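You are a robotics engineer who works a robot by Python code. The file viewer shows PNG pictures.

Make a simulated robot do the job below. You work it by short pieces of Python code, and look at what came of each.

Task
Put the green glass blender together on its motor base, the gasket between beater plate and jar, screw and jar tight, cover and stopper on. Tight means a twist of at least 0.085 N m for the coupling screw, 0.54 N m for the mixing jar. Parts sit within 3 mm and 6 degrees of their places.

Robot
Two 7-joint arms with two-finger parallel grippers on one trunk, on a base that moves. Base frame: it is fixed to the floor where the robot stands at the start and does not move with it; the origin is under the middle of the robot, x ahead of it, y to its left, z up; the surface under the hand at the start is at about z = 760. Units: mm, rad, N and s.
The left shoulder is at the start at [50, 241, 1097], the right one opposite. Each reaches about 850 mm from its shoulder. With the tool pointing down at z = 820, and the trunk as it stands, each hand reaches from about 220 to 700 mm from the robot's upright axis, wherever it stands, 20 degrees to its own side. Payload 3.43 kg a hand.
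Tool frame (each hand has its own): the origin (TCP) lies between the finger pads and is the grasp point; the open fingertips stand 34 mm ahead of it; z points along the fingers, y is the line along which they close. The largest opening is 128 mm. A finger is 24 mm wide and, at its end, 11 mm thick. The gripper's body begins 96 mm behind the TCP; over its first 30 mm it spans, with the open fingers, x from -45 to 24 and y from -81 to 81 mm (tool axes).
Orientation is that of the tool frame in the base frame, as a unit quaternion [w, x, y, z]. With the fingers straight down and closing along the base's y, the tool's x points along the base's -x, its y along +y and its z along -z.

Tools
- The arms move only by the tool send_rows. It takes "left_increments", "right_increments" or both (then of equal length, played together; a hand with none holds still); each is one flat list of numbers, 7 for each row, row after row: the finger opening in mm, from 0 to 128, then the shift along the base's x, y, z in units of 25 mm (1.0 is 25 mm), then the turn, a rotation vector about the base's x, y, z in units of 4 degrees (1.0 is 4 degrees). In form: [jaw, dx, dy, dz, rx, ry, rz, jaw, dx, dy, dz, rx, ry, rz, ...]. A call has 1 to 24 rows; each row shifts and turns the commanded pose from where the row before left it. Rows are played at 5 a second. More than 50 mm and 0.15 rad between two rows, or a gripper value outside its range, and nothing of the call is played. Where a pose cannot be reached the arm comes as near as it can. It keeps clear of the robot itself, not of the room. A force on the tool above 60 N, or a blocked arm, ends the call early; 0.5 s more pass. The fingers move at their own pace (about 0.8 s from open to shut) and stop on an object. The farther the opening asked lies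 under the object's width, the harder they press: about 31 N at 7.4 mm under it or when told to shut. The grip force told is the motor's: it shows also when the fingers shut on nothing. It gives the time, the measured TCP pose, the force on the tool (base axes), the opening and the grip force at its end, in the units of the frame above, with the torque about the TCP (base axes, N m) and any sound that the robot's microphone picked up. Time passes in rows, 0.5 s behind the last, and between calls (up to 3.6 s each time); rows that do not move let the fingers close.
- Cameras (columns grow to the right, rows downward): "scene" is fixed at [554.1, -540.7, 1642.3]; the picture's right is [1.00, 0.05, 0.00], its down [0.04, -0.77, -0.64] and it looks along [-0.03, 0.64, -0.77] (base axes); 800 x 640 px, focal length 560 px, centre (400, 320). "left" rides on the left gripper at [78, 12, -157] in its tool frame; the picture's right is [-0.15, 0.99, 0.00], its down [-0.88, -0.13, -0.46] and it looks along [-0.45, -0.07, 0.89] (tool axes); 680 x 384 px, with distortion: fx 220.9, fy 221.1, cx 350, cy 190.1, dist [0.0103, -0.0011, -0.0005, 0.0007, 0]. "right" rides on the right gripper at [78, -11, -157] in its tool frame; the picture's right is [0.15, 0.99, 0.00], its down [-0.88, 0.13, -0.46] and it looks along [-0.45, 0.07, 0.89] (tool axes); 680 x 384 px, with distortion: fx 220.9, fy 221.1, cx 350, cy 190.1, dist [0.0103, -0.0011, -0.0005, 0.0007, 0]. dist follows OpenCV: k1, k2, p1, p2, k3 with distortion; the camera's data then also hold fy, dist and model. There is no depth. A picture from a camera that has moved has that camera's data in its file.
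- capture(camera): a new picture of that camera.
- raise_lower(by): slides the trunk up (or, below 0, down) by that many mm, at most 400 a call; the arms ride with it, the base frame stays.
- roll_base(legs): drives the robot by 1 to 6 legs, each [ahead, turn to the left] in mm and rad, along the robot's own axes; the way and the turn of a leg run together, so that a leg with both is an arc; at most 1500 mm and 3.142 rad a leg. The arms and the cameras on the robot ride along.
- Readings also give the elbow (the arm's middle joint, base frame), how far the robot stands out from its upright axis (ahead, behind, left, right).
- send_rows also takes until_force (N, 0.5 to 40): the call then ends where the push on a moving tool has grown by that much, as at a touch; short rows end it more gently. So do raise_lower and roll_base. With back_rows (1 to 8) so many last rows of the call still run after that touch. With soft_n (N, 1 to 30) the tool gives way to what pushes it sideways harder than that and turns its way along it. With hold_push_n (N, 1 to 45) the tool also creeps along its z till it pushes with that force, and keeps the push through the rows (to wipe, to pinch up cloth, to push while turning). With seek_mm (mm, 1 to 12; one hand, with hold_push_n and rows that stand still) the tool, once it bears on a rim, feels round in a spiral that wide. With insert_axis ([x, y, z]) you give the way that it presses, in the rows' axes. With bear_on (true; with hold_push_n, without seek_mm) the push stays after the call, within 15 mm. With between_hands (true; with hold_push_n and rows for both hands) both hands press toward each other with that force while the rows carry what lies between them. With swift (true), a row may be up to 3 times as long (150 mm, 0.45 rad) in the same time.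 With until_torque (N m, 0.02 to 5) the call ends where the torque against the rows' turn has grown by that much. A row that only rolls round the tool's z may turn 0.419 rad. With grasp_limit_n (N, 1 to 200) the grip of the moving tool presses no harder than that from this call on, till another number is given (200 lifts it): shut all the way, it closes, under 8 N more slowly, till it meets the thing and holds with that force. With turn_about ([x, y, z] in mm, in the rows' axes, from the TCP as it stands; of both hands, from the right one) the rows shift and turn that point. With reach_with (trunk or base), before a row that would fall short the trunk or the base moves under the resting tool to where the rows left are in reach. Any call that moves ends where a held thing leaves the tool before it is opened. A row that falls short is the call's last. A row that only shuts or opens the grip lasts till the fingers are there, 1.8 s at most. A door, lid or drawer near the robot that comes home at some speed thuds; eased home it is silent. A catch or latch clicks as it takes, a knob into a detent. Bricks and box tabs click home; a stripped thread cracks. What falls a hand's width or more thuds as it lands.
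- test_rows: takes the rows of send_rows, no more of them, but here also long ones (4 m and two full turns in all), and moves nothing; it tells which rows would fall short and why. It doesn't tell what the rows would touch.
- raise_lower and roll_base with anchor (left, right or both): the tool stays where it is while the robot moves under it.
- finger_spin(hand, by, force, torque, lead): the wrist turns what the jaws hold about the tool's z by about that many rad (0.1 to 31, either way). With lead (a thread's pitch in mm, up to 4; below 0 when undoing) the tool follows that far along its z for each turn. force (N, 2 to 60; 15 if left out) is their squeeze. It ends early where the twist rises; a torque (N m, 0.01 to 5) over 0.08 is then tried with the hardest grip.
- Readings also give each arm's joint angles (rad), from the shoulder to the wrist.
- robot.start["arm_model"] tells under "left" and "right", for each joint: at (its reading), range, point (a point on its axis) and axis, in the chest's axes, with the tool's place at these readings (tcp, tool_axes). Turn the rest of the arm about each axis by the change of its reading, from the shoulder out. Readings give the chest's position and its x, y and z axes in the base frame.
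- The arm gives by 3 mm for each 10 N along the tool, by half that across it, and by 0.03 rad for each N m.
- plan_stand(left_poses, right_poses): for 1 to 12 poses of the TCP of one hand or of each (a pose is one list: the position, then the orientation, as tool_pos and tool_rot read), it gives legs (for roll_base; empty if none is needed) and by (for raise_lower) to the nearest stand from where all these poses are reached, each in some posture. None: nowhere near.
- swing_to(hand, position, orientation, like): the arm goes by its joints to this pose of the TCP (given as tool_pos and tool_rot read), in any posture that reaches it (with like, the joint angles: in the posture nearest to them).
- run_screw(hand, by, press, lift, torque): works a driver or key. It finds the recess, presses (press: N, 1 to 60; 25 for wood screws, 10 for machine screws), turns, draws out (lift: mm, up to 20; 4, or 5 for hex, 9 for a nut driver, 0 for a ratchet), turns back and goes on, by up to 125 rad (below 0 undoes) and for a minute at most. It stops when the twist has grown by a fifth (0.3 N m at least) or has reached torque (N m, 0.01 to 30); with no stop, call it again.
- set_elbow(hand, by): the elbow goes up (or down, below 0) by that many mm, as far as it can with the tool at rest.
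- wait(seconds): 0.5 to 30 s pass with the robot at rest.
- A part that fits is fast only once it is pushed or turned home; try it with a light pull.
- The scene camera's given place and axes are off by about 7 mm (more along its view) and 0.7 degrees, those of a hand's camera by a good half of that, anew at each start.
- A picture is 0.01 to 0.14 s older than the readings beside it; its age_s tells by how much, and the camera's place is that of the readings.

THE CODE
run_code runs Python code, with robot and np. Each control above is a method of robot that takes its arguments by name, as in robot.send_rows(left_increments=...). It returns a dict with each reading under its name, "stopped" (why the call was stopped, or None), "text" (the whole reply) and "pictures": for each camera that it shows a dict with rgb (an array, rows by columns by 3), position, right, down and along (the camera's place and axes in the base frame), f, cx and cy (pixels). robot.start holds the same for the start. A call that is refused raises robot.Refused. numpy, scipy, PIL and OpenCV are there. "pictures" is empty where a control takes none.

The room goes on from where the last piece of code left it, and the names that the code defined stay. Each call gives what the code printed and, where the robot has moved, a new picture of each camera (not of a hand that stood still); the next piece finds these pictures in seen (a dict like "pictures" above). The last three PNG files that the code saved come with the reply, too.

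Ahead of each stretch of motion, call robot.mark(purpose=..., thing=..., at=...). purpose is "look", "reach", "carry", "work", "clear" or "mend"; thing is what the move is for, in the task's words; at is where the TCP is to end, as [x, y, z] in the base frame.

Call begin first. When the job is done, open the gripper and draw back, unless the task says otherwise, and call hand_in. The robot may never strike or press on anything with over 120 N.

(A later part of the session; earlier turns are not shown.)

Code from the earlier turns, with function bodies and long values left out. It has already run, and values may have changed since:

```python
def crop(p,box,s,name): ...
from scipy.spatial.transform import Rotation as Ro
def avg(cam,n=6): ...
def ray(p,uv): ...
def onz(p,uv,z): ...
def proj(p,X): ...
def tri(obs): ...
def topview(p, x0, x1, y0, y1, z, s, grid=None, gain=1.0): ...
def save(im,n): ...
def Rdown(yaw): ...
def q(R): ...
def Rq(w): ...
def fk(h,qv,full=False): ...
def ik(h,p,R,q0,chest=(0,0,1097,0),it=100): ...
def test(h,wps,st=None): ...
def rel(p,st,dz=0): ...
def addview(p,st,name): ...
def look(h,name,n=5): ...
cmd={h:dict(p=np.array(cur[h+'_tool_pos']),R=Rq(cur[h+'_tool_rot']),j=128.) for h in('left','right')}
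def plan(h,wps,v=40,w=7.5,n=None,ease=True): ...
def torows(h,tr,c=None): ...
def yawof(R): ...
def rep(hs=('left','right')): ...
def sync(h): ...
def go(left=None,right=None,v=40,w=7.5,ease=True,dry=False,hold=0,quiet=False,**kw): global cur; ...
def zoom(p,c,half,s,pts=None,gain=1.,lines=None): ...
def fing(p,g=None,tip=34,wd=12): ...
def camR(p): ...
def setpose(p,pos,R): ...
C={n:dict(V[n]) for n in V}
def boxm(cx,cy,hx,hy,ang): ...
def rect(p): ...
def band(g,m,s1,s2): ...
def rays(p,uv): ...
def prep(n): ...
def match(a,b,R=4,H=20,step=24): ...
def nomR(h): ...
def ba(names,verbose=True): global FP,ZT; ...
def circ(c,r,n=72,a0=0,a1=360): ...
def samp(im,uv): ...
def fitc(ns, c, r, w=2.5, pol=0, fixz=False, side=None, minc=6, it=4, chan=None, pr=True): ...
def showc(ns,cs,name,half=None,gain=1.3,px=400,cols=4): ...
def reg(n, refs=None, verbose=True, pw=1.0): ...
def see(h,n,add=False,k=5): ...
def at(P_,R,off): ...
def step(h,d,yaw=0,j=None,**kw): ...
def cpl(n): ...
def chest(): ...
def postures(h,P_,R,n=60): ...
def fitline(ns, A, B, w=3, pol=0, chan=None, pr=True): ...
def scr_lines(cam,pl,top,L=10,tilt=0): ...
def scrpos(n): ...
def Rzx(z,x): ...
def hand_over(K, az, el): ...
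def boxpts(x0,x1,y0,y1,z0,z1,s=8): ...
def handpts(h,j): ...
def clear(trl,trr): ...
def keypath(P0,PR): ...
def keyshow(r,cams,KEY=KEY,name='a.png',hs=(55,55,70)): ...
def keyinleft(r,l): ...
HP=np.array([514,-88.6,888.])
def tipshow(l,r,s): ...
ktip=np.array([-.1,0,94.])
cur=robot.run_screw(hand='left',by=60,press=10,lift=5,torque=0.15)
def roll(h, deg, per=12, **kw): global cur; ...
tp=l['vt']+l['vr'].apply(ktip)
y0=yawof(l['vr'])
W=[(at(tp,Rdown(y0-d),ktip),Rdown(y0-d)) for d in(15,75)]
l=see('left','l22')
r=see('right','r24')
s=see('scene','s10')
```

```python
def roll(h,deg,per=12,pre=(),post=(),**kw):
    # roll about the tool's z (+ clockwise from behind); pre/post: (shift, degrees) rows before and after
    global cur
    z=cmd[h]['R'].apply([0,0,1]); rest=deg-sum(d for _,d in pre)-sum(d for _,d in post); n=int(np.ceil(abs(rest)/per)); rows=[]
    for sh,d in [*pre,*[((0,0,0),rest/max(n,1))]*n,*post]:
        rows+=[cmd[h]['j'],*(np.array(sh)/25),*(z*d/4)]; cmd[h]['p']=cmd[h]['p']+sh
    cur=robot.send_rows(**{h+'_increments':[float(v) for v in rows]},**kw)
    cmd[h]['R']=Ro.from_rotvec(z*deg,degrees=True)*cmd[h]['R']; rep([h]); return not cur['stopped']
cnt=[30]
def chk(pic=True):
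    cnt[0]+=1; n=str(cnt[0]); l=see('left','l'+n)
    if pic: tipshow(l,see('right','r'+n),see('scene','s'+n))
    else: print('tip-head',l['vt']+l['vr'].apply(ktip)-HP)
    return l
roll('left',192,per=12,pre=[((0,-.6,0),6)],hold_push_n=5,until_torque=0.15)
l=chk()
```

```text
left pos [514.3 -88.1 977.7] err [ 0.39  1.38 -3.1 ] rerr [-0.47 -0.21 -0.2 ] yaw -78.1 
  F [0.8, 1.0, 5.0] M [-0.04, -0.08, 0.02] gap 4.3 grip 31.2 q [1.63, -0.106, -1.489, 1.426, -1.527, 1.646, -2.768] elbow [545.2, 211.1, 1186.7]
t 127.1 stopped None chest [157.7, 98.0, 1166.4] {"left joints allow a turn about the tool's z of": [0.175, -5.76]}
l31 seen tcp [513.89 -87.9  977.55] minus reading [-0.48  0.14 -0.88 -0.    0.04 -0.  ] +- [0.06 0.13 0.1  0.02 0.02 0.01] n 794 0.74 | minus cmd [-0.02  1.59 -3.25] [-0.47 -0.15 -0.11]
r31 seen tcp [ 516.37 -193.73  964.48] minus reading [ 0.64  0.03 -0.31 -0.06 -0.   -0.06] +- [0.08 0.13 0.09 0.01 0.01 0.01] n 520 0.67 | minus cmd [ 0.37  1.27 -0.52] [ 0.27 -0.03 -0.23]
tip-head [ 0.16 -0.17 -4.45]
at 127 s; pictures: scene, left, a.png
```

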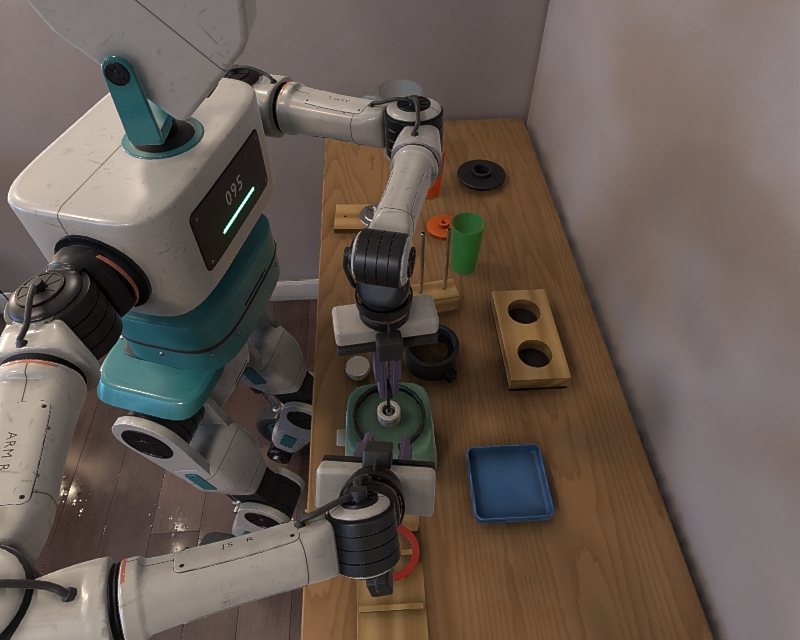

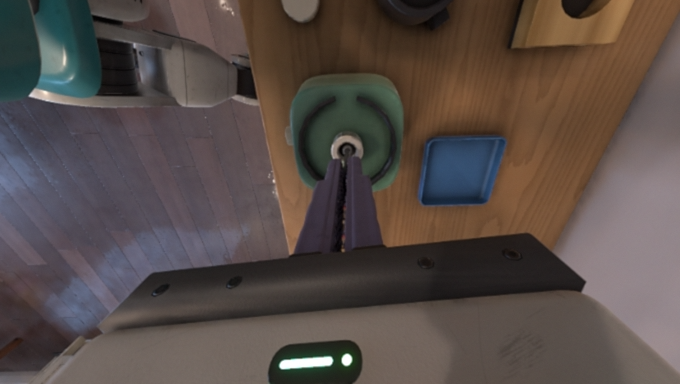

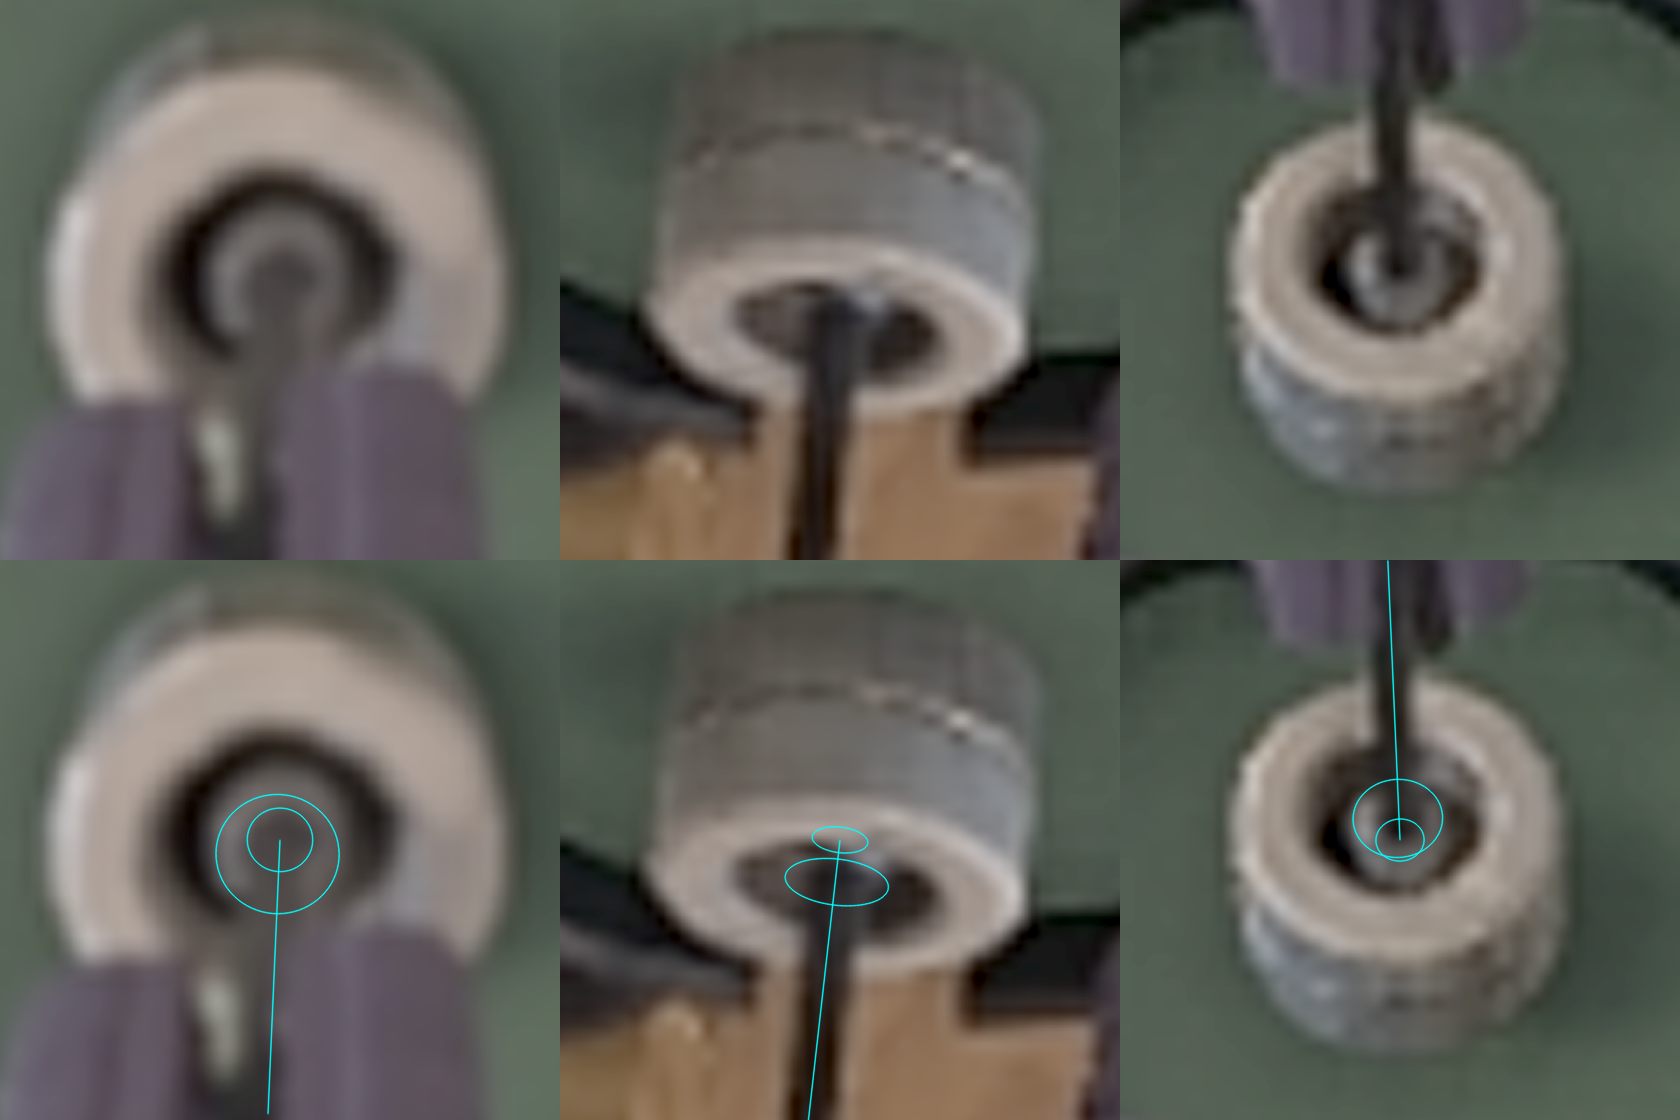

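```python
cmd['left']['p'][2]=l['vt'][2]-1.5
roll('left',-306,per=23,pre=[((0,0,4),-2),((0,0,3.5),-1)],post=[((0,0,0),-8),((0,0,0),-2)])
l=chk()
```

```text
left pos [514.5 -89.3 982.8] err [ 0.59  0.18 -0.75] rerr [ 0.17  0.45 -0.15] yaw -132.1 
  F [-0.7, 0.3, 0.0] M [-0.02, 0.0, -0.01] gap 4.3 grip 30.7 q [1.785, -0.12, -1.642, 1.396, -1.337, 1.517, 2.539] elbow [535.0, 209.6, 1229.9]
t 130.8 stopped None chest [158.0, 98.0, 1166.4] {"left joints allow a turn about the tool's z of": [5.411, -0.524]}
l32 seen tcp [514.41 -89.39 983.21] minus reading [-0.32  0.33  0.01 -0.02  0.02  0.01] +- [0.08 0.1  0.06 0.02 0.02 0.  ] n 998 0.61 | minus cmd [ 0.5   0.1  -0.34] [ 0.09  0.36 -0.07]
r32 seen tcp [ 516.63 -193.88  964.43] minus reading [ 0.6  -0.12 -0.21  0.    0.04  0.  ] +- [0.08 0.13 0.09 0.01 0.01 0.01] n 534 0.68 | minus cmd [ 0.63  1.12 -0.57] [ 0.28 -0.   -0.22]
tip-head [-0.25 -0.71  1.21]
at 131 s; pictures: scene, left, a.png
```

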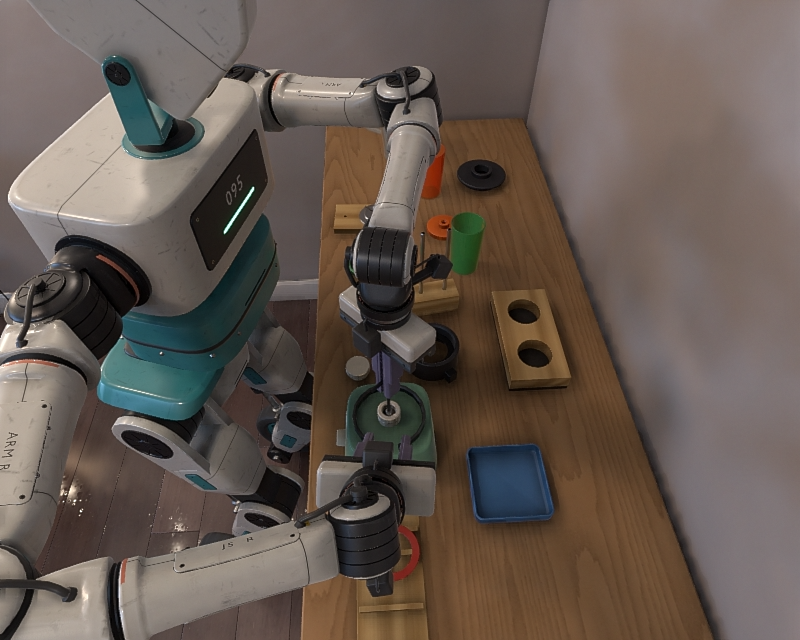

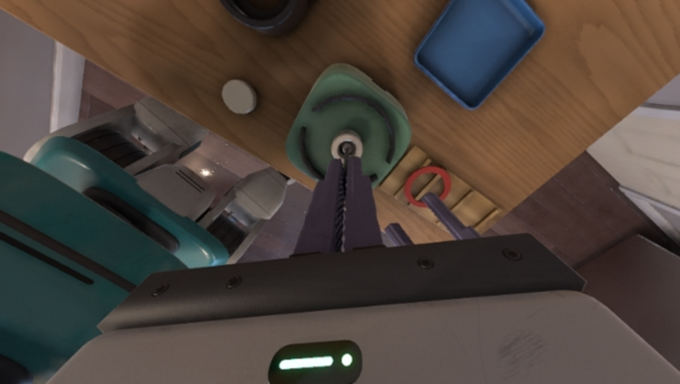

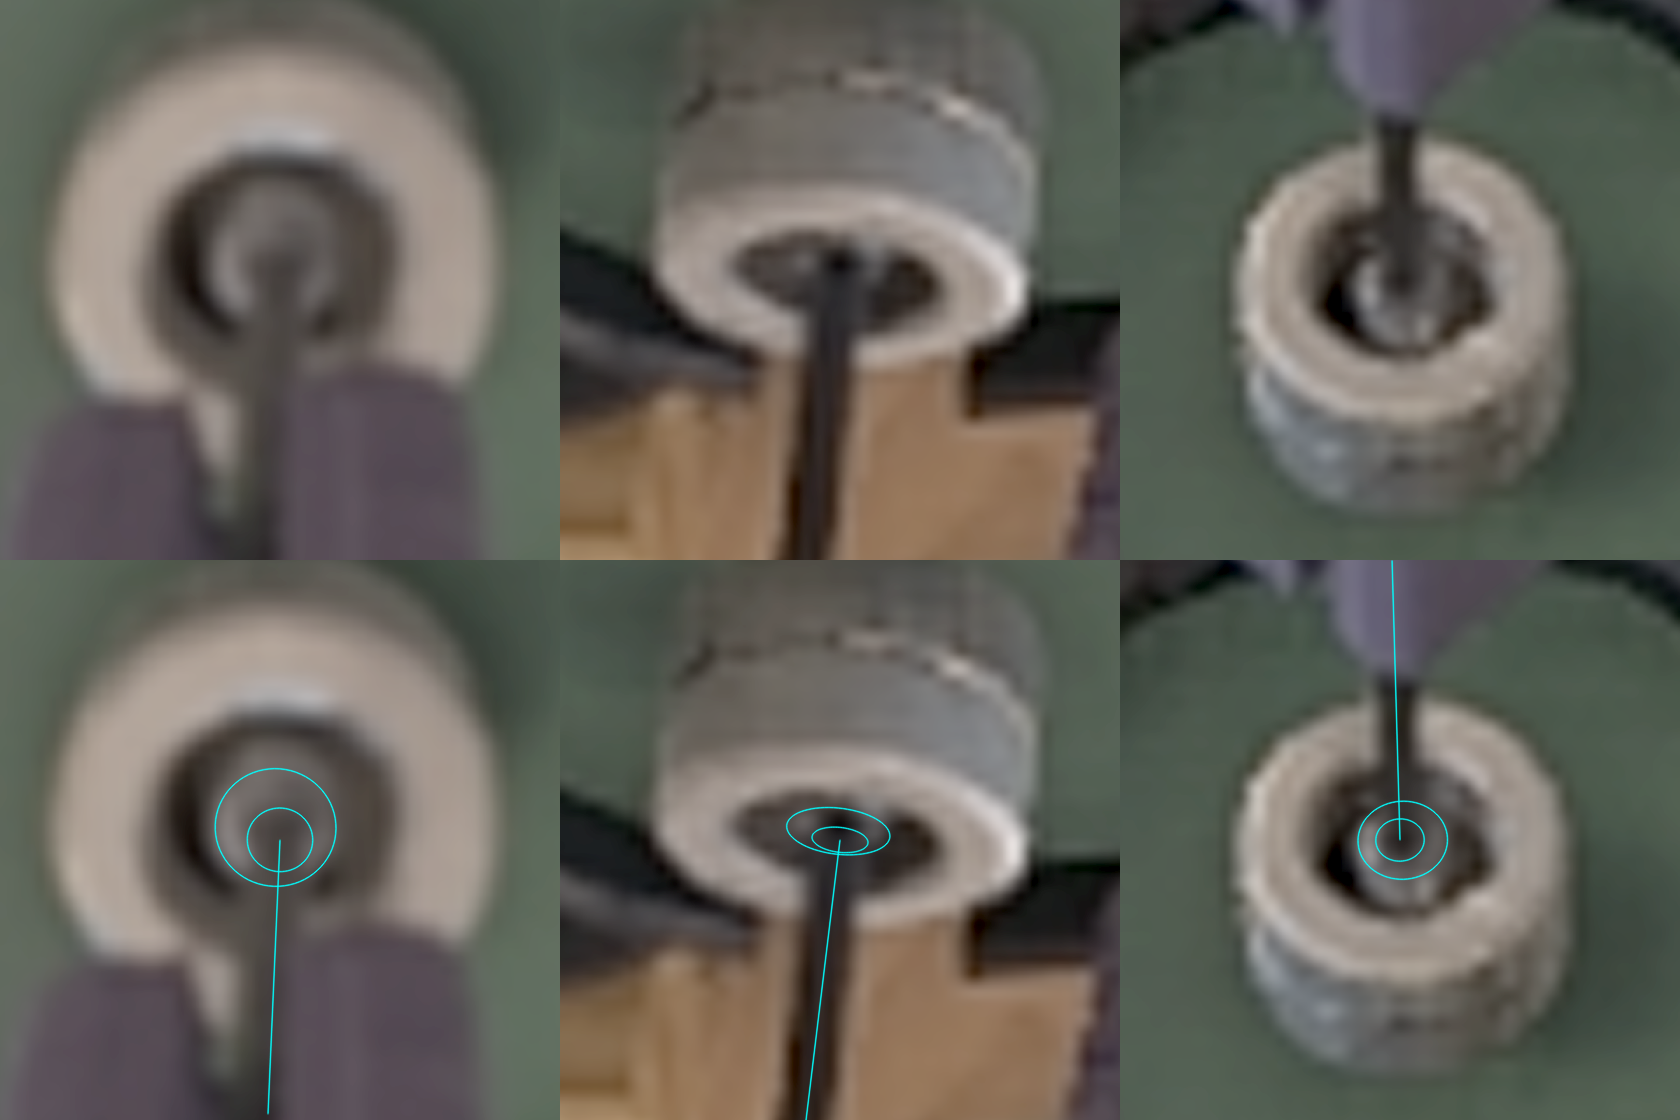

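```python
cmd['left']['R']=Ro.from_rotvec([.09,.38,0],degrees=True)*cmd['left']['R']
cmd['left']['p']=cmd['left']['p']+[.4,.3,0]
def insert(zprev,d=(0,0)):
    y0=yawof(cmd['left']['R']); z=cmd['left']['p'][2]
    W=[([514.0+d[0],-88.6+d[1],z-1.5],Rdown(y0-2))]+[(None,Rdown(y0-k)) for k in(4,6,8,10,12,14)]
    ok=go(left=W,w=2.05,ease=False,hold_push_n=5,until_torque=0.15)
    l=chk(False); print('depth vs last',l['vt'][2]-zprev); return ok and l['vt'][2]-zprev<.8
zprev=977.55
if insert(zprev):
    ok=roll('left',294,per=13,hold_push_n=5,until_torque=0.15)
    l=chk()
```

```text
left pos [514.1 -89.1 977.9] err [ 0.1  -0.5  -4.15] rerr [-0.11 -0.03 -0.23] yaw -146.2 
  F [0.0, 0.6, 7.0] M [0.06, -0.04, -0.01] gap 4.3 grip 30.6 q [1.768, -0.115, -1.639, 1.412, -1.365, 1.511, 2.306] elbow [539.8, 210.5, 1228.0]
t 132.6 stopped None chest [157.6, 98.3, 1166.5] {"left joints allow a turn about the tool's z of": [5.236, -0.698]}
l33 seen tcp [513.95 -88.6  977.48] minus reading [ 0.9   0.49 -0.42  0.03 -0.05  0.17] +- [0.1  0.09 0.04 0.01 0.02 0.  ] n 1047 0.64 | minus cmd [-0.05 -0.   -4.56] [-0.15 -0.08 -0.02]
tip-head [-0.   -0.3  -4.52]
depth vs last -0.06675475238421313
left pos [514.7 -88.1 975.9] err [ 0.7   0.5  -6.15] rerr [-0.22 -0.26  0.18] yaw -79.8 
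  F [0.2, 0.2, 4.1] M [0.05, -0.02, 0.02] gap 4.3 grip 30.8 q [1.641, -0.11, -1.503, 1.424, -1.517, 1.635, -2.794] elbow [542.5, 211.4, 1189.6]
t 137.6 stopped None chest [157.8, 98.2, 1166.4] {"left joints allow a turn about the tool's z of": [0.175, -5.76]}
l34 seen tcp [513.69 -88.17 976.55] minus reading [-0.33  0.53 -0.14 -0.06  0.01  0.17] +- [0.06 0.13 0.1  0.02 0.02 0.01] n 797 0.66 | minus cmd [-0.31  0.43 -5.5 ] [-0.34 -0.34  0.44]
r34 seen tcp [ 516.47 -193.72  964.56] minus reading [ 0.64 -0.06 -0.22 -0.06  0.05  0.06] +- [0.08 0.14 0.09 0.01 0.01 0.01] n 526 0.71 | minus cmd [ 0.47  1.28 -0.44] [ 0.27 -0.02 -0.22]
tip-head [ 0.27 -0.22 -5.45]
at 138 s; pictures: scene, left, a.png
```

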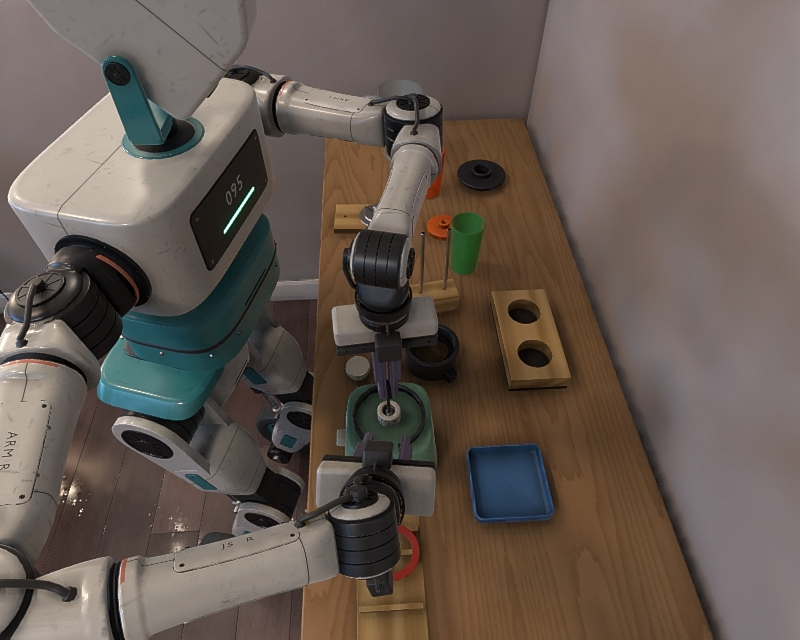

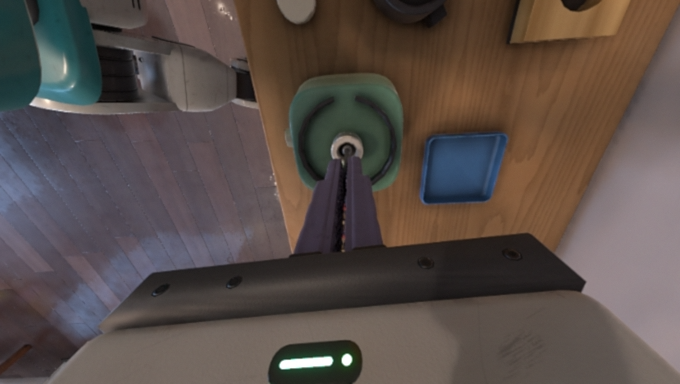

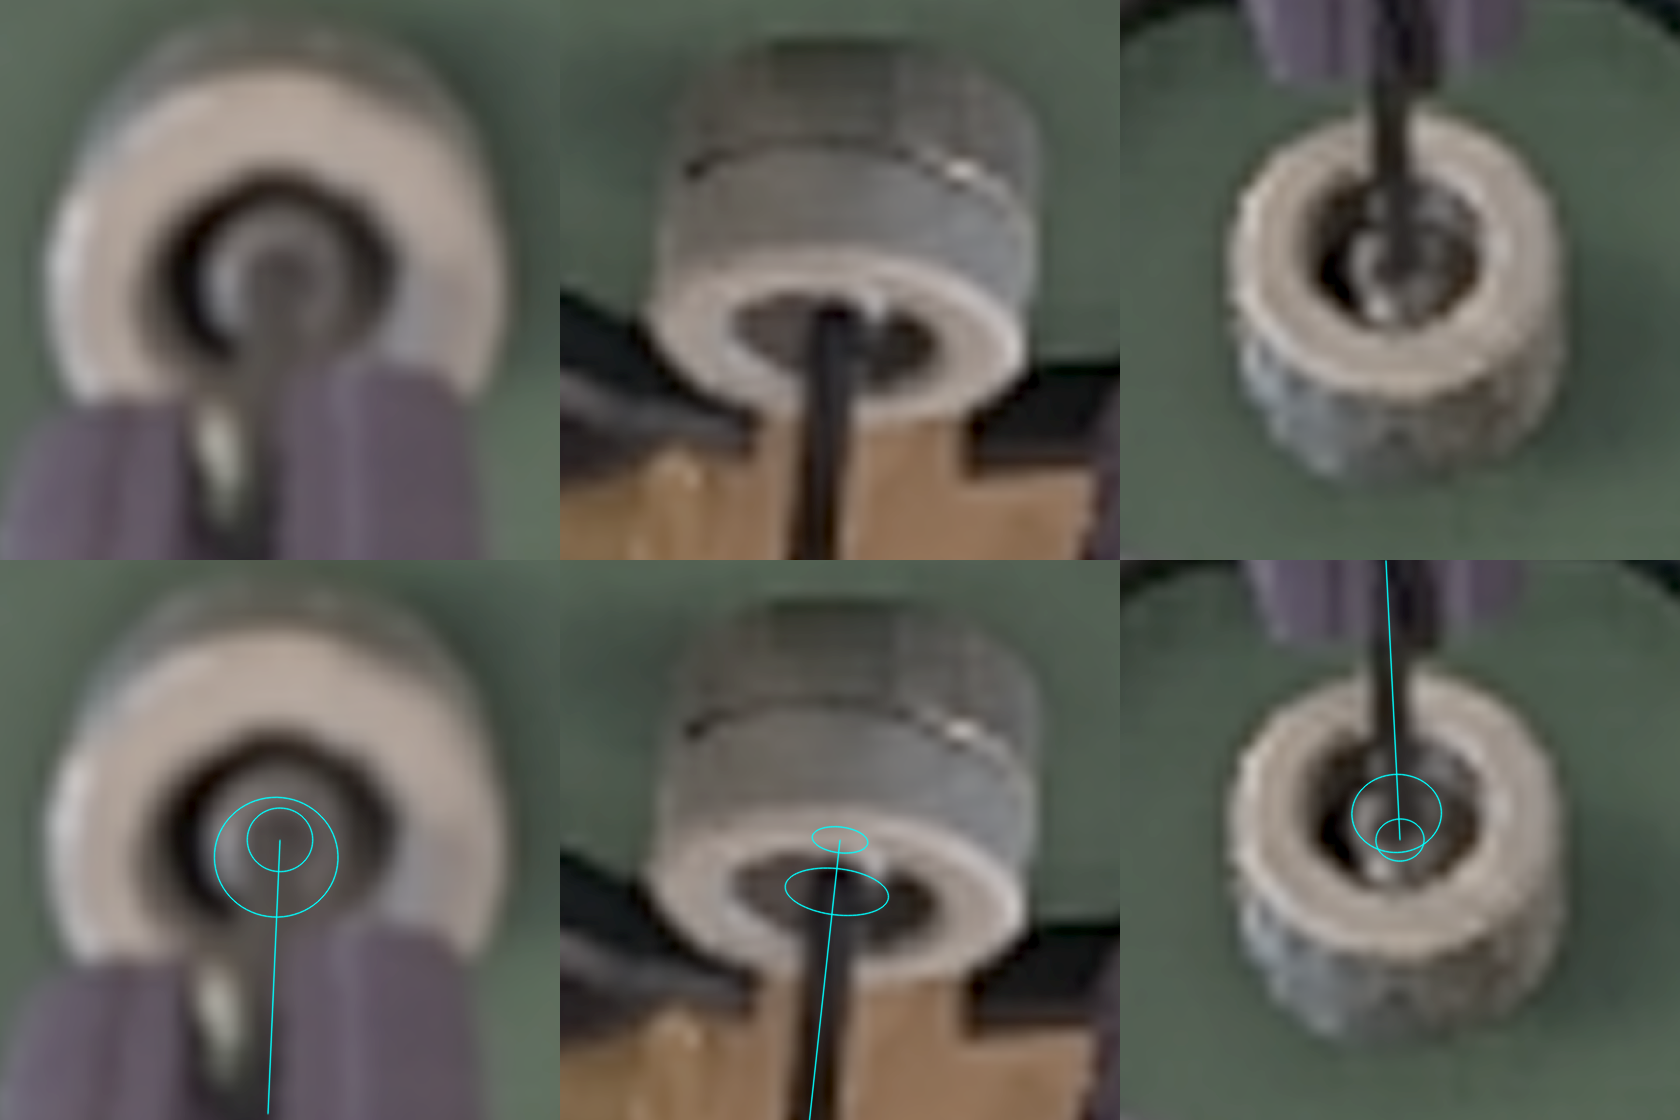

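```python
def stroke():
    global l
    zprev=l['vt'][2]; cmd['left']['p'][2]=zprev-1.5
    if not roll('left',-306,per=23,pre=[((0,0,4),-2),((0,0,3),-1)],post=[((0,0,0),-8),((0,0,0),-2)]): return 'back stopped'
    l=chk(False)
    if not insert(zprev): return 'not in'
    ok=roll('left',292,per=12.2,hold_push_n=5,until_torque=0.15)
    l=chk(); return 'free' if ok else 'stop'
for i in range(2):
    res=stroke(); print('==>',res)
    if res!='free': break
```

```text
left pos [513.4 -87.6 980.6] err [-0.6   1.   -1.45] rerr [-0.17 -0.2  -0.15] yaw -134.1 
  F [-0.8, -0.1, -0.7] M [-0.01, 0.02, 0.0] gap 4.3 grip 31.1 q [1.808, -0.113, -1.672, 1.419, -1.319, 1.48, 2.512] elbow [537.7, 212.1, 1237.2]
t 141.4 stopped None chest [158.0, 98.0, 1166.4] {"left joints allow a turn about the tool's z of": [5.411, -0.524]}
l35 seen tcp [513.54 -87.81 980.47] minus reading [-0.76  0.36 -0.18  0.    0.05  0.09] +- [0.08 0.1  0.06 0.02 0.02 0.  ] n 1002 0.63 | minus cmd [-0.46  0.79 -1.58] [-0.19 -0.14  0.02]
tip-head [-0.3   0.41 -1.53]
left pos [514.  -88.6 976.3] err [ 0.    0.   -4.25] rerr [-0.03  0.11 -0.  ] yaw -148.0 
  F [0.4, -0.4, 4.2] M [-0.03, -0.04, -0.03] gap 4.3 grip 31.5 q [1.789, -0.115, -1.663, 1.412, -1.337, 1.489, 2.269] elbow [534.8, 209.3, 1229.8]
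t 143.2 stopped None chest [157.8, 98.0, 1166.4] {"left joints allow a turn about the tool's z of": [5.236, -0.698]}
l36 seen tcp [514.01 -88.58 976.67] minus reading [-0.08  0.25 -0.18 -0.06 -0.04  0.02] +- [0.1  0.09 0.04 0.01 0.02 0.  ] n 1027 0.64 | minus cmd [ 0.01  0.02 -3.88] [-0.14  0.03  0.02]
tip-head [-0.12 -0.26 -5.33]
depth vs last 0.11671353734948298
left pos [514.3 -88.  975.1] err [ 0.3   0.6  -5.45] rerr [ 0.01 -0.16  0.18] yaw -79.8 
  F [-0.4, -0.1, 4.7] M [-0.02, -0.01, 0.02] gap 4.3 grip 30.7 q [1.644, -0.113, -1.51, 1.415, -1.51, 1.634, -2.801] elbow [539.7, 210.9, 1190.1]
t 148.4 stopped None chest [157.7, 97.9, 1166.5] {"left joints allow a turn about the tool's z of": [0.175, -5.934]}
l37 seen tcp [514.17 -88.5  975.69] minus reading [ 0.15  0.39  0.16 -0.03  0.04  0.  ] +- [0.06 0.13 0.1  0.02 0.02 0.01] n 795 0.67 | minus cmd [ 0.17  0.1  -4.86] [-0.11 -0.19  0.21]
r37 seen tcp [ 516.46 -193.76  964.55] minus reading [ 0.63  0.05 -0.14 -0.06  0.05  0.06] +- [0.08 0.14 0.09 0.01 0.01 0.01] n 517 0.67 | minus cmd [ 0.46  1.24 -0.45] [ 0.27 -0.02 -0.22]
tip-head [ 0.5  -0.17 -6.31]
==> free
left pos [514.2 -87.2 979. ] err [ 0.2   1.4  -2.19] rerr [-0.26  0.02 -0.05] yaw -134.0 
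  F [-1.2, -0.3, -0.5] M [0.0, -0.03, 0.01] gap 4.3 grip 31.2 q [1.82, -0.115, -1.689, 1.417, -1.302, 1.463, 2.506] elbow [535.9, 211.5, 1239.5]
t 152.1 stopped None chest [158.0, 98.0, 1166.4] {"left joints allow a turn about the tool's z of": [5.411, -0.524]}
l38 seen tcp [513.97 -88.07 978.86] minus reading [-0.01 -0.15 -0.44  0.02  0.01 -0.02] +- [0.08 0.1  0.06 0.02 0.02 0.  ] n 1012 0.65 | minus cmd [-0.03  0.53 -2.32] [-0.24  0.05  0.01]
tip-head [-0.18  0.06 -3.13]
left pos [513.7 -88.9 975.2] err [-0.3  -0.3  -4.49] rerr [ 0.03 -0.11  0.22] yaw -147.7 
  F [0.1, 0.5, 5.0] M [0.01, 0.03, 0.0] gap 4.3 grip 31.0 q [1.803, -0.119, -1.681, 1.412, -1.321, 1.475, 2.269] elbow [535.1, 209.3, 1233.8]
t 153.8 stopped None chest [157.7, 98.0, 1166.4] {"left joints allow a turn about the tool's z of": [5.236, -0.698]}
l39 seen tcp [513.87 -88.64 975.91] minus reading [ 0.12  0.52  0.01 -0.08  0.04 -0.01] +- [0.1  0.09 0.04 0.01 0.02 0.  ] n 1020 0.66 | minus cmd [-0.13 -0.04 -3.77] [-0.09 -0.01  0.22]
tip-head [-0.2  -0.24 -6.09]
depth vs last 0.22662561269839898
left pos [514.1 -88.6 975.1] err [ 0.1   0.   -4.59] rerr [-0.29 -0.35 -0.4 ] yaw -80.3 
  F [0.0, 0.9, 4.2] M [0.1, 0.05, 0.0] gap 4.3 grip 30.8 q [1.646, -0.112, -1.515, 1.421, -1.508, 1.627, -2.806] elbow [543.6, 211.3, 1192.0]
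t 159.2 stopped None chest [157.8, 98.2, 1166.4] {"left joints allow a turn about the tool's z of": [0.175, -5.934]}
l40 seen tcp [513.87 -88.23 974.85] minus reading [-0.79  0.27 -0.66  0.06  0.07  0.18] +- [0.06 0.13 0.1  0.02 0.02 0.01] n 788 0.61 | minus cmd [-0.13  0.37 -4.84] [-0.26 -0.26 -0.11]
r40 seen tcp [ 516.41 -193.57  964.55] minus reading [ 0.58  0.04 -0.27 -0.06  0.04  0.05] +- [0.08 0.13 0.09 0.01 0.01 0.01] n 536 0.68 | minus cmd [ 0.41  1.43 -0.45] [ 0.26 -0.03 -0.22]
tip-head [ 0.32 -0.17 -7.15]
==> free
at 159 s; pictures: scene, a.png
```

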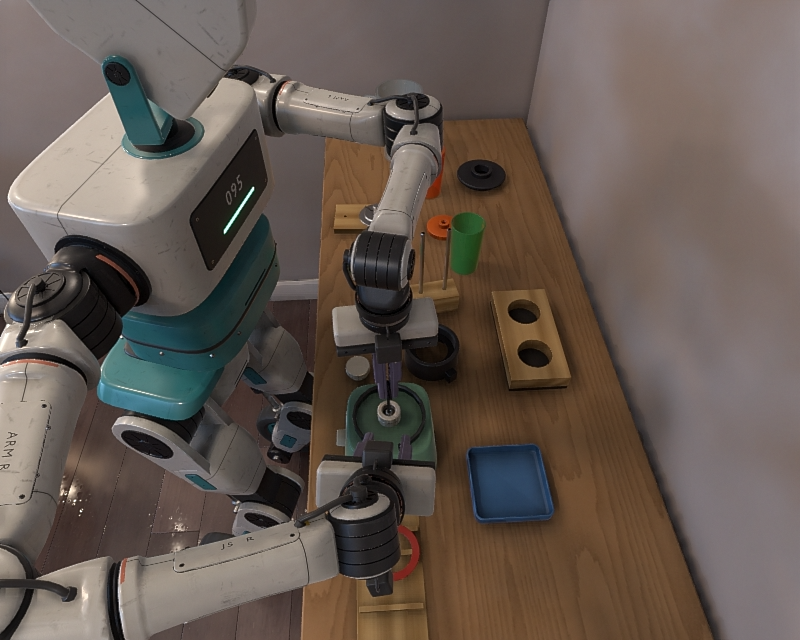

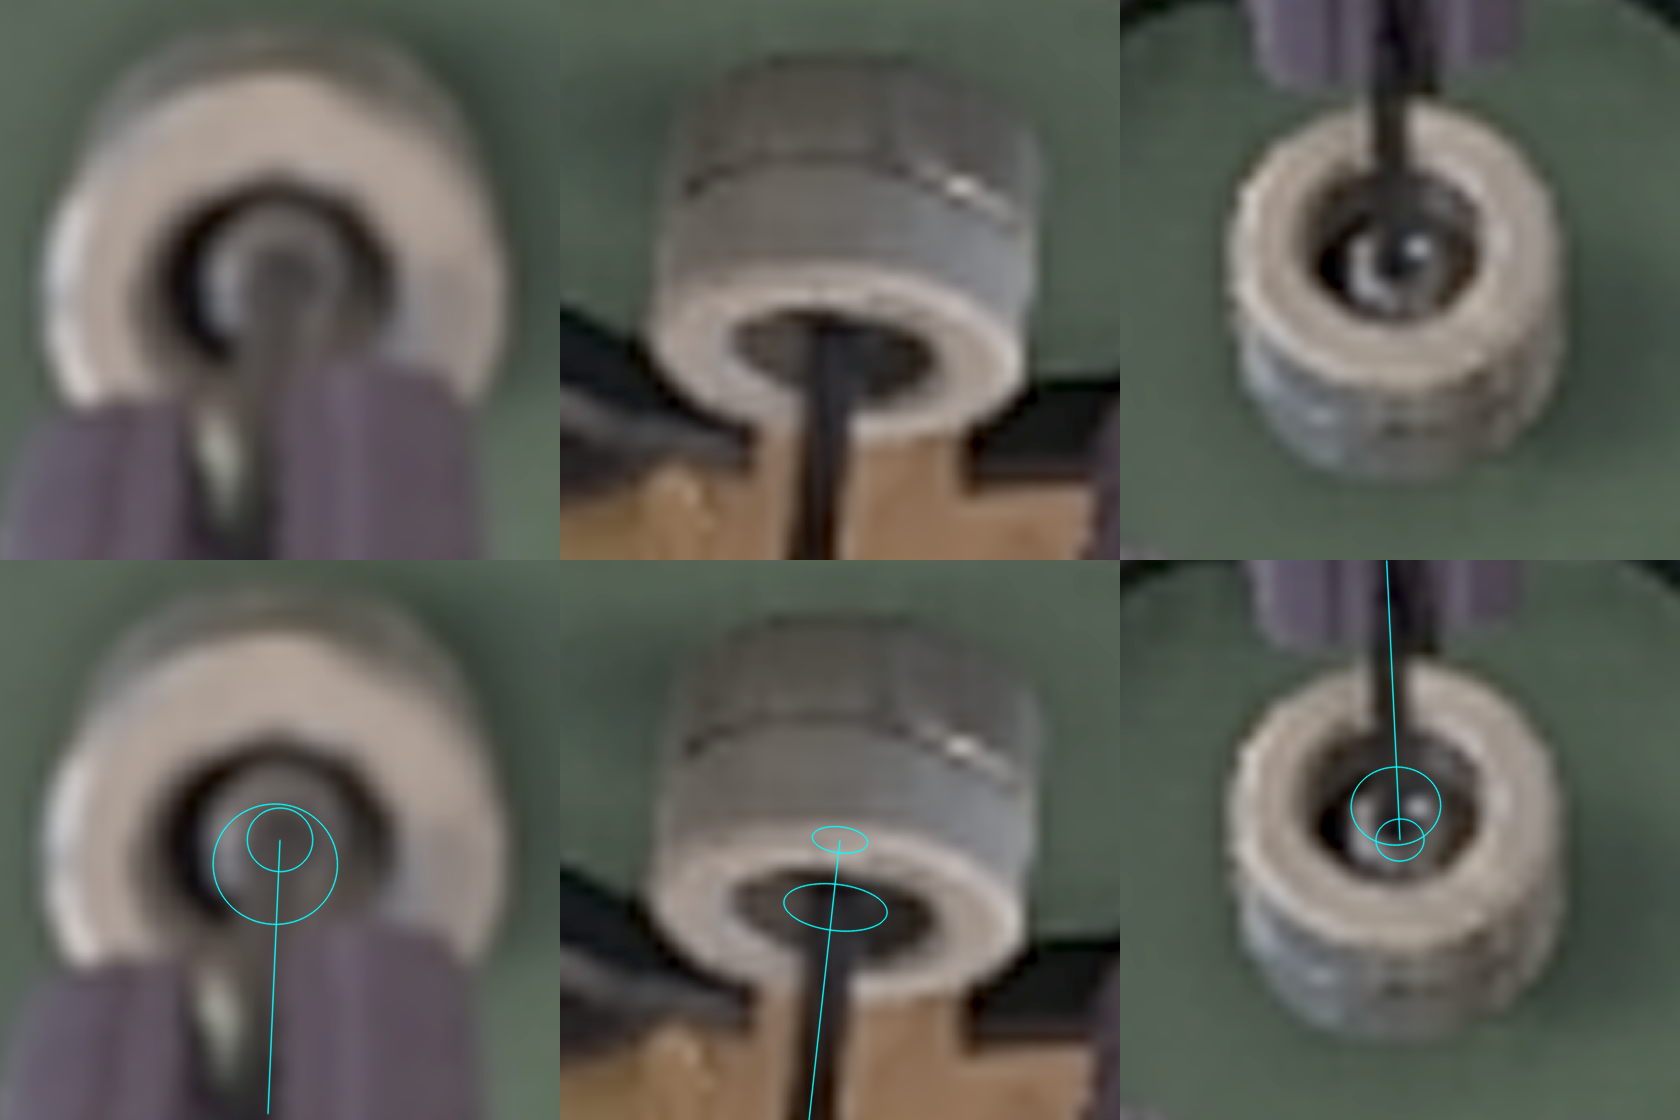

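```python
def stroke():
    global l
    zprev=l['vt'][2]; cmd['left']['p'][2]=zprev-3
    if not roll('left',-306,per=23,pre=[((0,0,5),-2),((0,0,4),-1)],post=[((0,0,0),-8),((0,0,0),-2)]): return 'back stopped'
    l=chk(False)
    if not insert(zprev): return 'not in'
    ok=roll('left',146,per=6.1,hold_push_n=5,until_torque=0.11) and roll('left',146,per=6.1,hold_push_n=5,until_torque=0.11)
    l=chk(); return 'free' if ok else 'stop'
for i in range(2):
    res=stroke(); print('==>',res)
    if res!='free' or cur['left_moment'][2]>.05: break
```

```text
left pos [514.8 -87.9 981.3] err [0.8  0.7  0.45] rerr [-0.26  0.02 -0.15] yaw -134.1 
  F [0.0, -0.7, 0.1] M [-0.01, 0.01, 0.02] gap 4.3 grip 31.3 q [1.836, -0.119, -1.7, 1.415, -1.286, 1.456, 2.503] elbow [531.2, 208.0, 1245.4]
t 162.9 stopped None chest [158.0, 98.0, 1166.4] {"left joints allow a turn about the tool's z of": [5.411, -0.524]}
l41 seen tcp [513.82 -88.42 981.31] minus reading [-0.51  0.05  0.33 -0.01 -0.03 -0.08] +- [0.08 0.1  0.06 0.02 0.02 0.  ] n 995 0.63 | minus cmd [-0.18  0.18  0.46] [-0.26 -0.09 -0.12]
tip-head [-0.1  -0.32 -0.69]
left pos [515.2 -87.9 975.5] err [ 1.2   0.7  -3.85] rerr [-0.05 -0.25 -0.  ] yaw -148.0 
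  F [0.2, -0.6, 2.8] M [0.07, 0.02, 0.01] gap 4.3 grip 31.2 q [1.812, -0.119, -1.693, 1.417, -1.312, 1.459, 2.267] elbow [532.9, 211.7, 1237.2]
t 164.6 stopped None chest [157.7, 98.2, 1166.5] {"left joints allow a turn about the tool's z of": [5.236, -0.698]}
l42 seen tcp [513.73 -88.65 975.  ] minus reading [-0.65  0.69 -0.28 -0.02  0.05  0.09] +- [0.1  0.09 0.04 0.01 0.02 0.  ] n 1019 0.65 | minus cmd [-0.27 -0.05 -4.35] [-0.23 -0.14  0.16]
tip-head [-0.13 -0.48 -7.  ]
depth vs last 0.14966656461524508
left pos [515.1 -88.  975.1] err [ 1.1   0.6  -4.25] rerr [ 0.22 -0.13 -0.13] yaw 65.9 
  F [-0.8, 0.3, 2.4] M [0.05, 0.01, -0.03] gap 4.3 grip 31.4 q [1.703, -0.117, -1.578, 1.41, -1.438, 1.573, -0.264] elbow [541.6, 210.3, 1207.2]
t 169.8 stopped None chest [157.9, 98.1, 1166.4] {"left joints allow a turn about the tool's z of": [2.618, -3.316]}
left pos [513.6 -90.5 973.4] err [-0.4  -1.9  -5.95] rerr [-0.25  0.06  0.01] yaw -79.9 
  F [-0.1, -0.4, 3.8] M [0.03, 0.04, 0.0] gap 4.3 grip 30.8 q [1.648, -0.112, -1.518, 1.415, -1.503, 1.623, -2.805] elbow [543.6, 210.3, 1189.9]
t 175.1 stopped None chest [157.8, 98.0, 1166.4] {"left joints allow a turn about the tool's z of": [0.175, -5.934]}
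l43 seen tcp [513.95 -88.47 974.01] minus reading [-0.49  1.07  0.29 -0.   -0.16 -0.  ] +- [0.06 0.13 0.1  0.02 0.02 0.01] n 793 0.66 | minus cmd [-0.05  0.13 -5.33] [-0.18 -0.19  0.06]
r43 seen tcp [ 516.47 -193.78  964.45] minus reading [ 0.64 -0.07 -0.19 -0.04 -0.01 -0.01] +- [0.08 0.13 0.09 0.01 0.01 0.01] n 507 0.65 | minus cmd [ 0.47  1.22 -0.55] [ 0.28 -0.02 -0.21]
tip-head [ 0.27 -0.26 -7.98]
==> free
left pos [512.6 -88.5 980.1] err [-1.4   0.1   0.09] rerr [-0.11 -0.04  0.1 ] yaw -133.8 
  F [0.5, -0.6, 0.3] M [-0.01, -0.01, 0.03] gap 4.3 grip 31.2 q [1.845, -0.122, -1.71, 1.415, -1.274, 1.447, 2.505] elbow [531.7, 211.8, 1247.6]
t 178.7 stopped None chest [158.0, 98.0, 1166.4] {"left joints allow a turn about the tool's z of": [5.411, -0.524]}
l44 seen tcp [512.55 -89.04 980.83] minus reading [-0.05 -0.04  0.6  -0.03 -0.01 -0.24] +- [0.08 0.1  0.06 0.02 0.02 0.  ] n 990 0.59 | minus cmd [-1.45 -0.44  0.82] [-0.16 -0.1  -0.06]
tip-head [-1.35 -0.77 -1.17]
left pos [515.4 -89.7 974.6] err [ 1.4  -1.1  -3.91] rerr [-0.06  0.22  0.11] yaw -147.8 
  F [1.4, 1.0, 4.8] M [0.04, -0.09, -0.03] gap 4.3 grip 31.1 q [1.817, -0.122, -1.703, 1.41, -1.299, 1.454, 2.257] elbow [533.8, 212.9, 1240.9]
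t 180.5 stopped None chest [157.9, 98.2, 1166.5] {"left joints allow a turn about the tool's z of": [5.236, -0.698]}
l45 seen tcp [514.04 -88.91 974.22] minus reading [-1.07  0.83 -0.3   0.   -0.05 -0.05] +- [0.1  0.09 0.04 0.01 0.02 0.  ] n 1013 0.66 | minus cmd [ 0.04 -0.31 -4.3 ] [-0.07  0.14 -0.01]
tip-head [-0.26 -0.48 -7.78]
depth vs last 0.20290877068134705
left pos [515.2 -89.5 974.2] err [ 1.2  -0.9  -4.31] rerr [ 0.19  0.12 -0.13] yaw 65.9 
  F [0.8, -0.2, 4.7] M [0.06, -0.05, 0.05] gap 4.3 grip 31.2 q [1.705, -0.115, -1.583, 1.41, -1.433, 1.567, -0.264] elbow [539.8, 206.4, 1210.2]
t 185.8 stopped None chest [157.9, 98.2, 1166.4] {"left joints allow a turn about the tool's z of": [2.618, -3.316]}
left pos [513.4 -87.4 973.6] err [-0.6   1.2  -4.91] rerr [ -0.37  -0.44 130.11] yaw 50.2 
  F [0.5, -0.2, 0.2] M [0.04, 0.0, 0.0] gap 4.5 grip 30.9 q [1.7, -0.117, -1.576, 1.417, -1.447, 1.574, -0.532] elbow [540.8, 208.8, 1207.3]
t 187.1 stopped stopped in row 4 (left hand): the torque grew by the amount asked; the commanded pose is now the measured one chest [157.9, 98.0, 1166.3] {"left joints allow a turn about the tool's z of": [2.443, -3.665], 'stopped in row 4 (left hand)': 'the torque grew by the amount asked; the commanded pose is now the measured one'}
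l46 seen tcp [513.54 -88.74 973.7 ] minus reading [ 0.25 -0.45  0.17 -0.08 -0.1   0.07] +- [0.05 0.06 0.05 0.01 0.01 0.  ] n 1189 0.75 | minus cmd [-0.46 -0.14 -4.82] [ -0.4   -0.39 130.19]
r46 seen tcp [ 516.54 -193.83  964.42] minus reading [ 0.68 -0.07 -0.28 -0.04  0.   -0.  ] +- [0.08 0.13 0.09 0.01 0.01 0.01] n 512 0.64 | minus cmd [ 0.54  1.17 -0.58] [ 0.28  0.   -0.21]
tip-head [ 0.3   0.18 -8.3 ]
==> stop
at 187 s; pictures: scene, left, a.png
```

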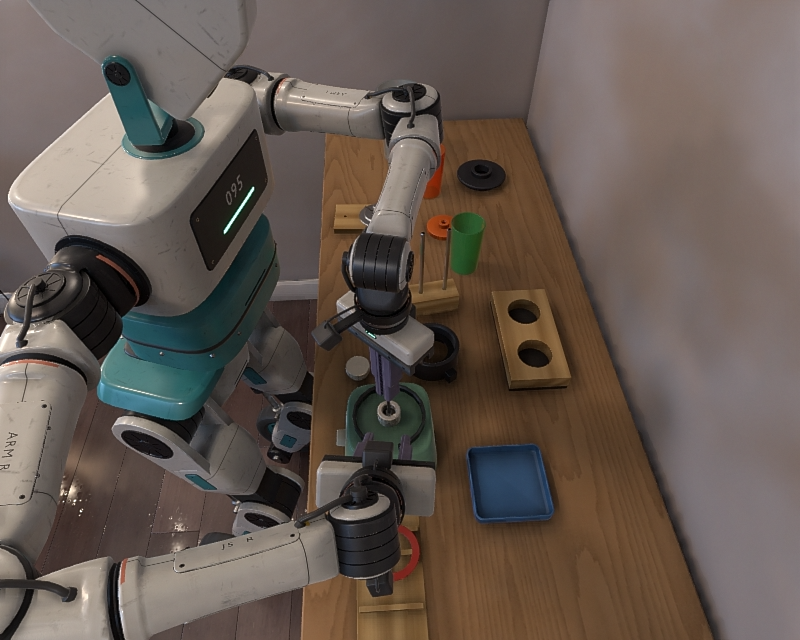

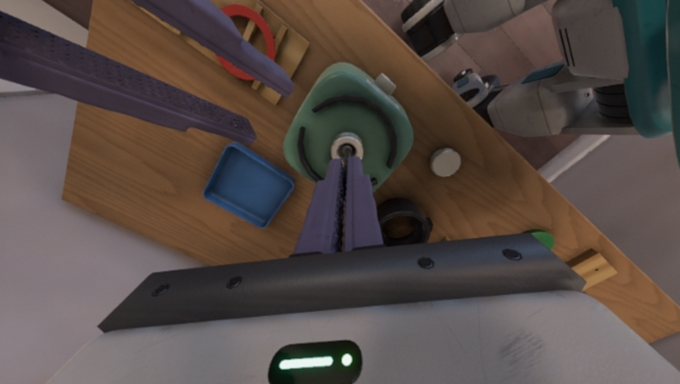

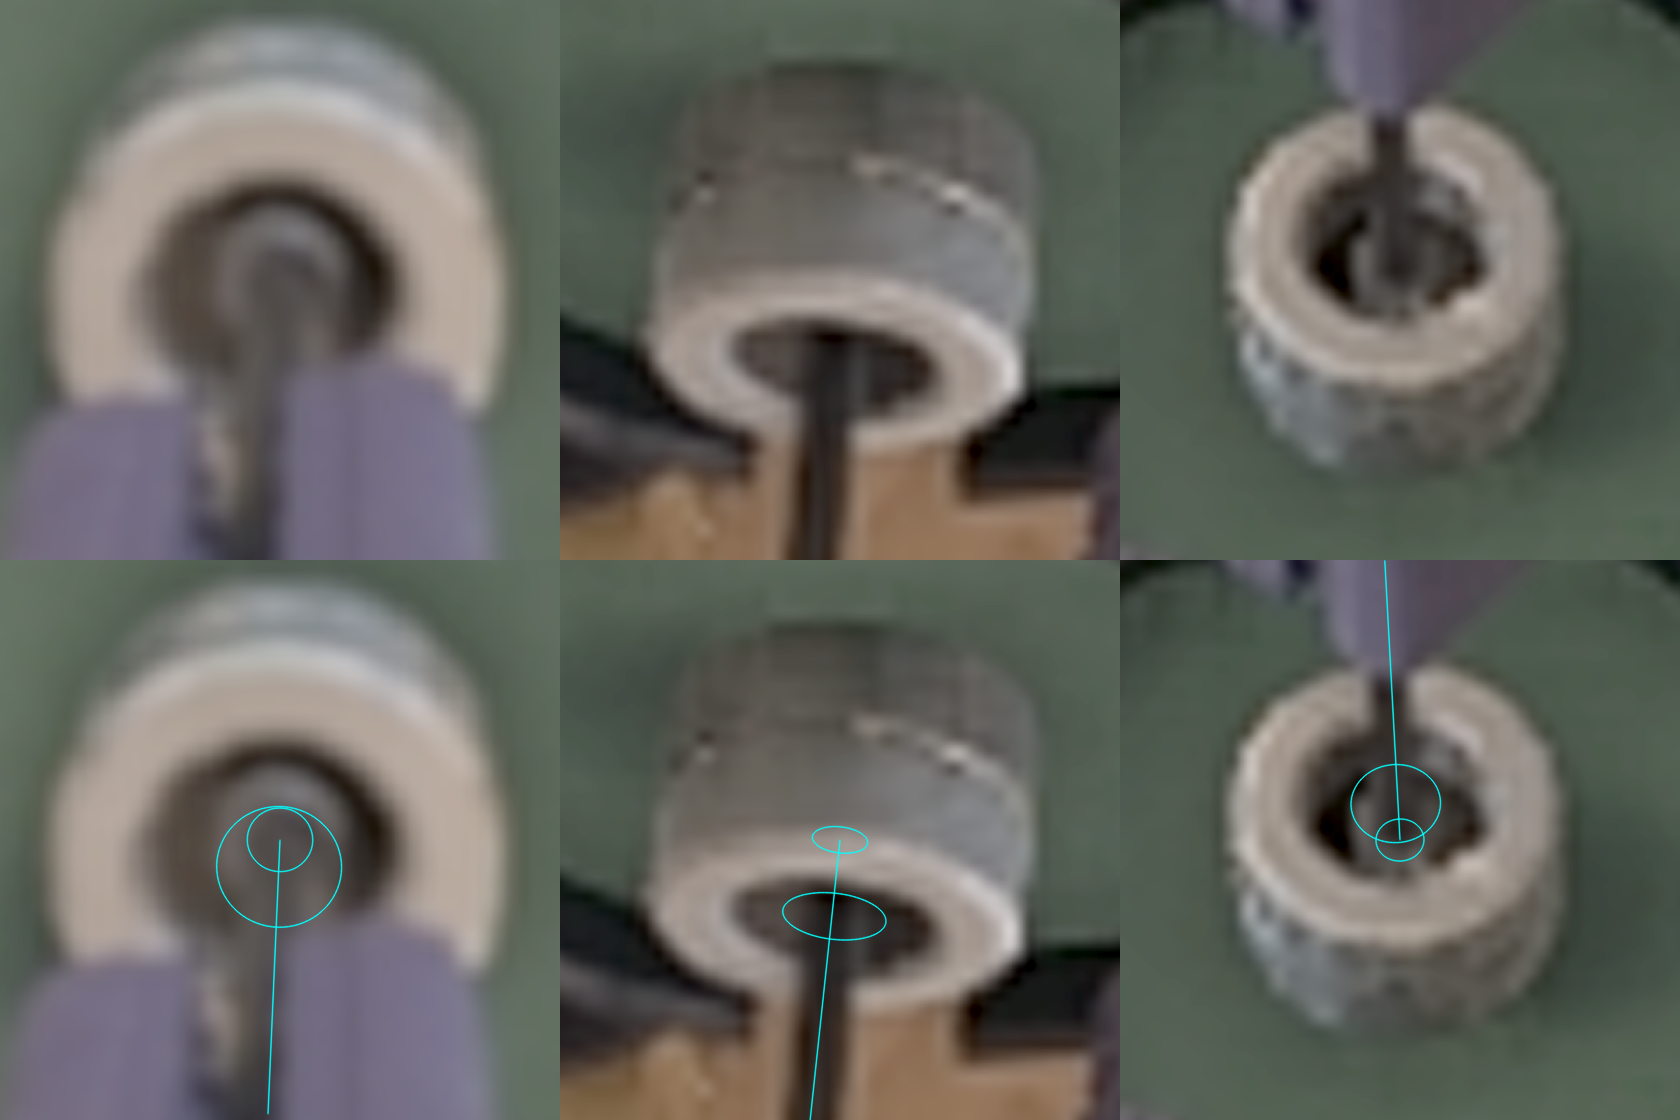

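```python
cmd['left']['p']=l['vt'].copy(); cmd['left']['R']=l['vr']
roll('left',5,per=1,post=[((0,0,0),0)]*2,hold_push_n=5,until_torque=0.18)
l=chk(False)
```

```text
left pos [513.5 -87.4 973.5] err [-0.04  1.34 -0.2 ] rerr [-0.19 -0.09  0.76] yaw 46.0 
  F [0.0, 0.2, 0.0] M [0.03, -0.02, 0.15] gap 4.5 grip 30.7 q [1.698, -0.115, -1.574, 1.419, -1.45, 1.574, -0.604] elbow [541.6, 209.1, 1208.0]
t 188.9 stopped stopped in row 5 (left hand): the torque grew by the amount asked; the commanded pose is now the measured one chest [158.0, 98.0, 1166.4] {"left joints allow a turn about the tool's z of": [2.269, -3.665], 'stopped in row 5 (left hand)': 'the torque grew by the amount asked; the commanded pose is now the measured one'}
l47 seen tcp [513.7  -88.76 973.67] minus reading [ 0.68 -0.81  0.19  0.02 -0.02  0.03] +- [0.05 0.06 0.06 0.01 0.01 0.  ] n 1219 0.72 | minus cmd [ 0.16 -0.02 -0.03] [-0.08 -0.02  0.85]
tip-head [ 0.49  0.03 -8.32]
at 189 s; pictures: scene, left
```

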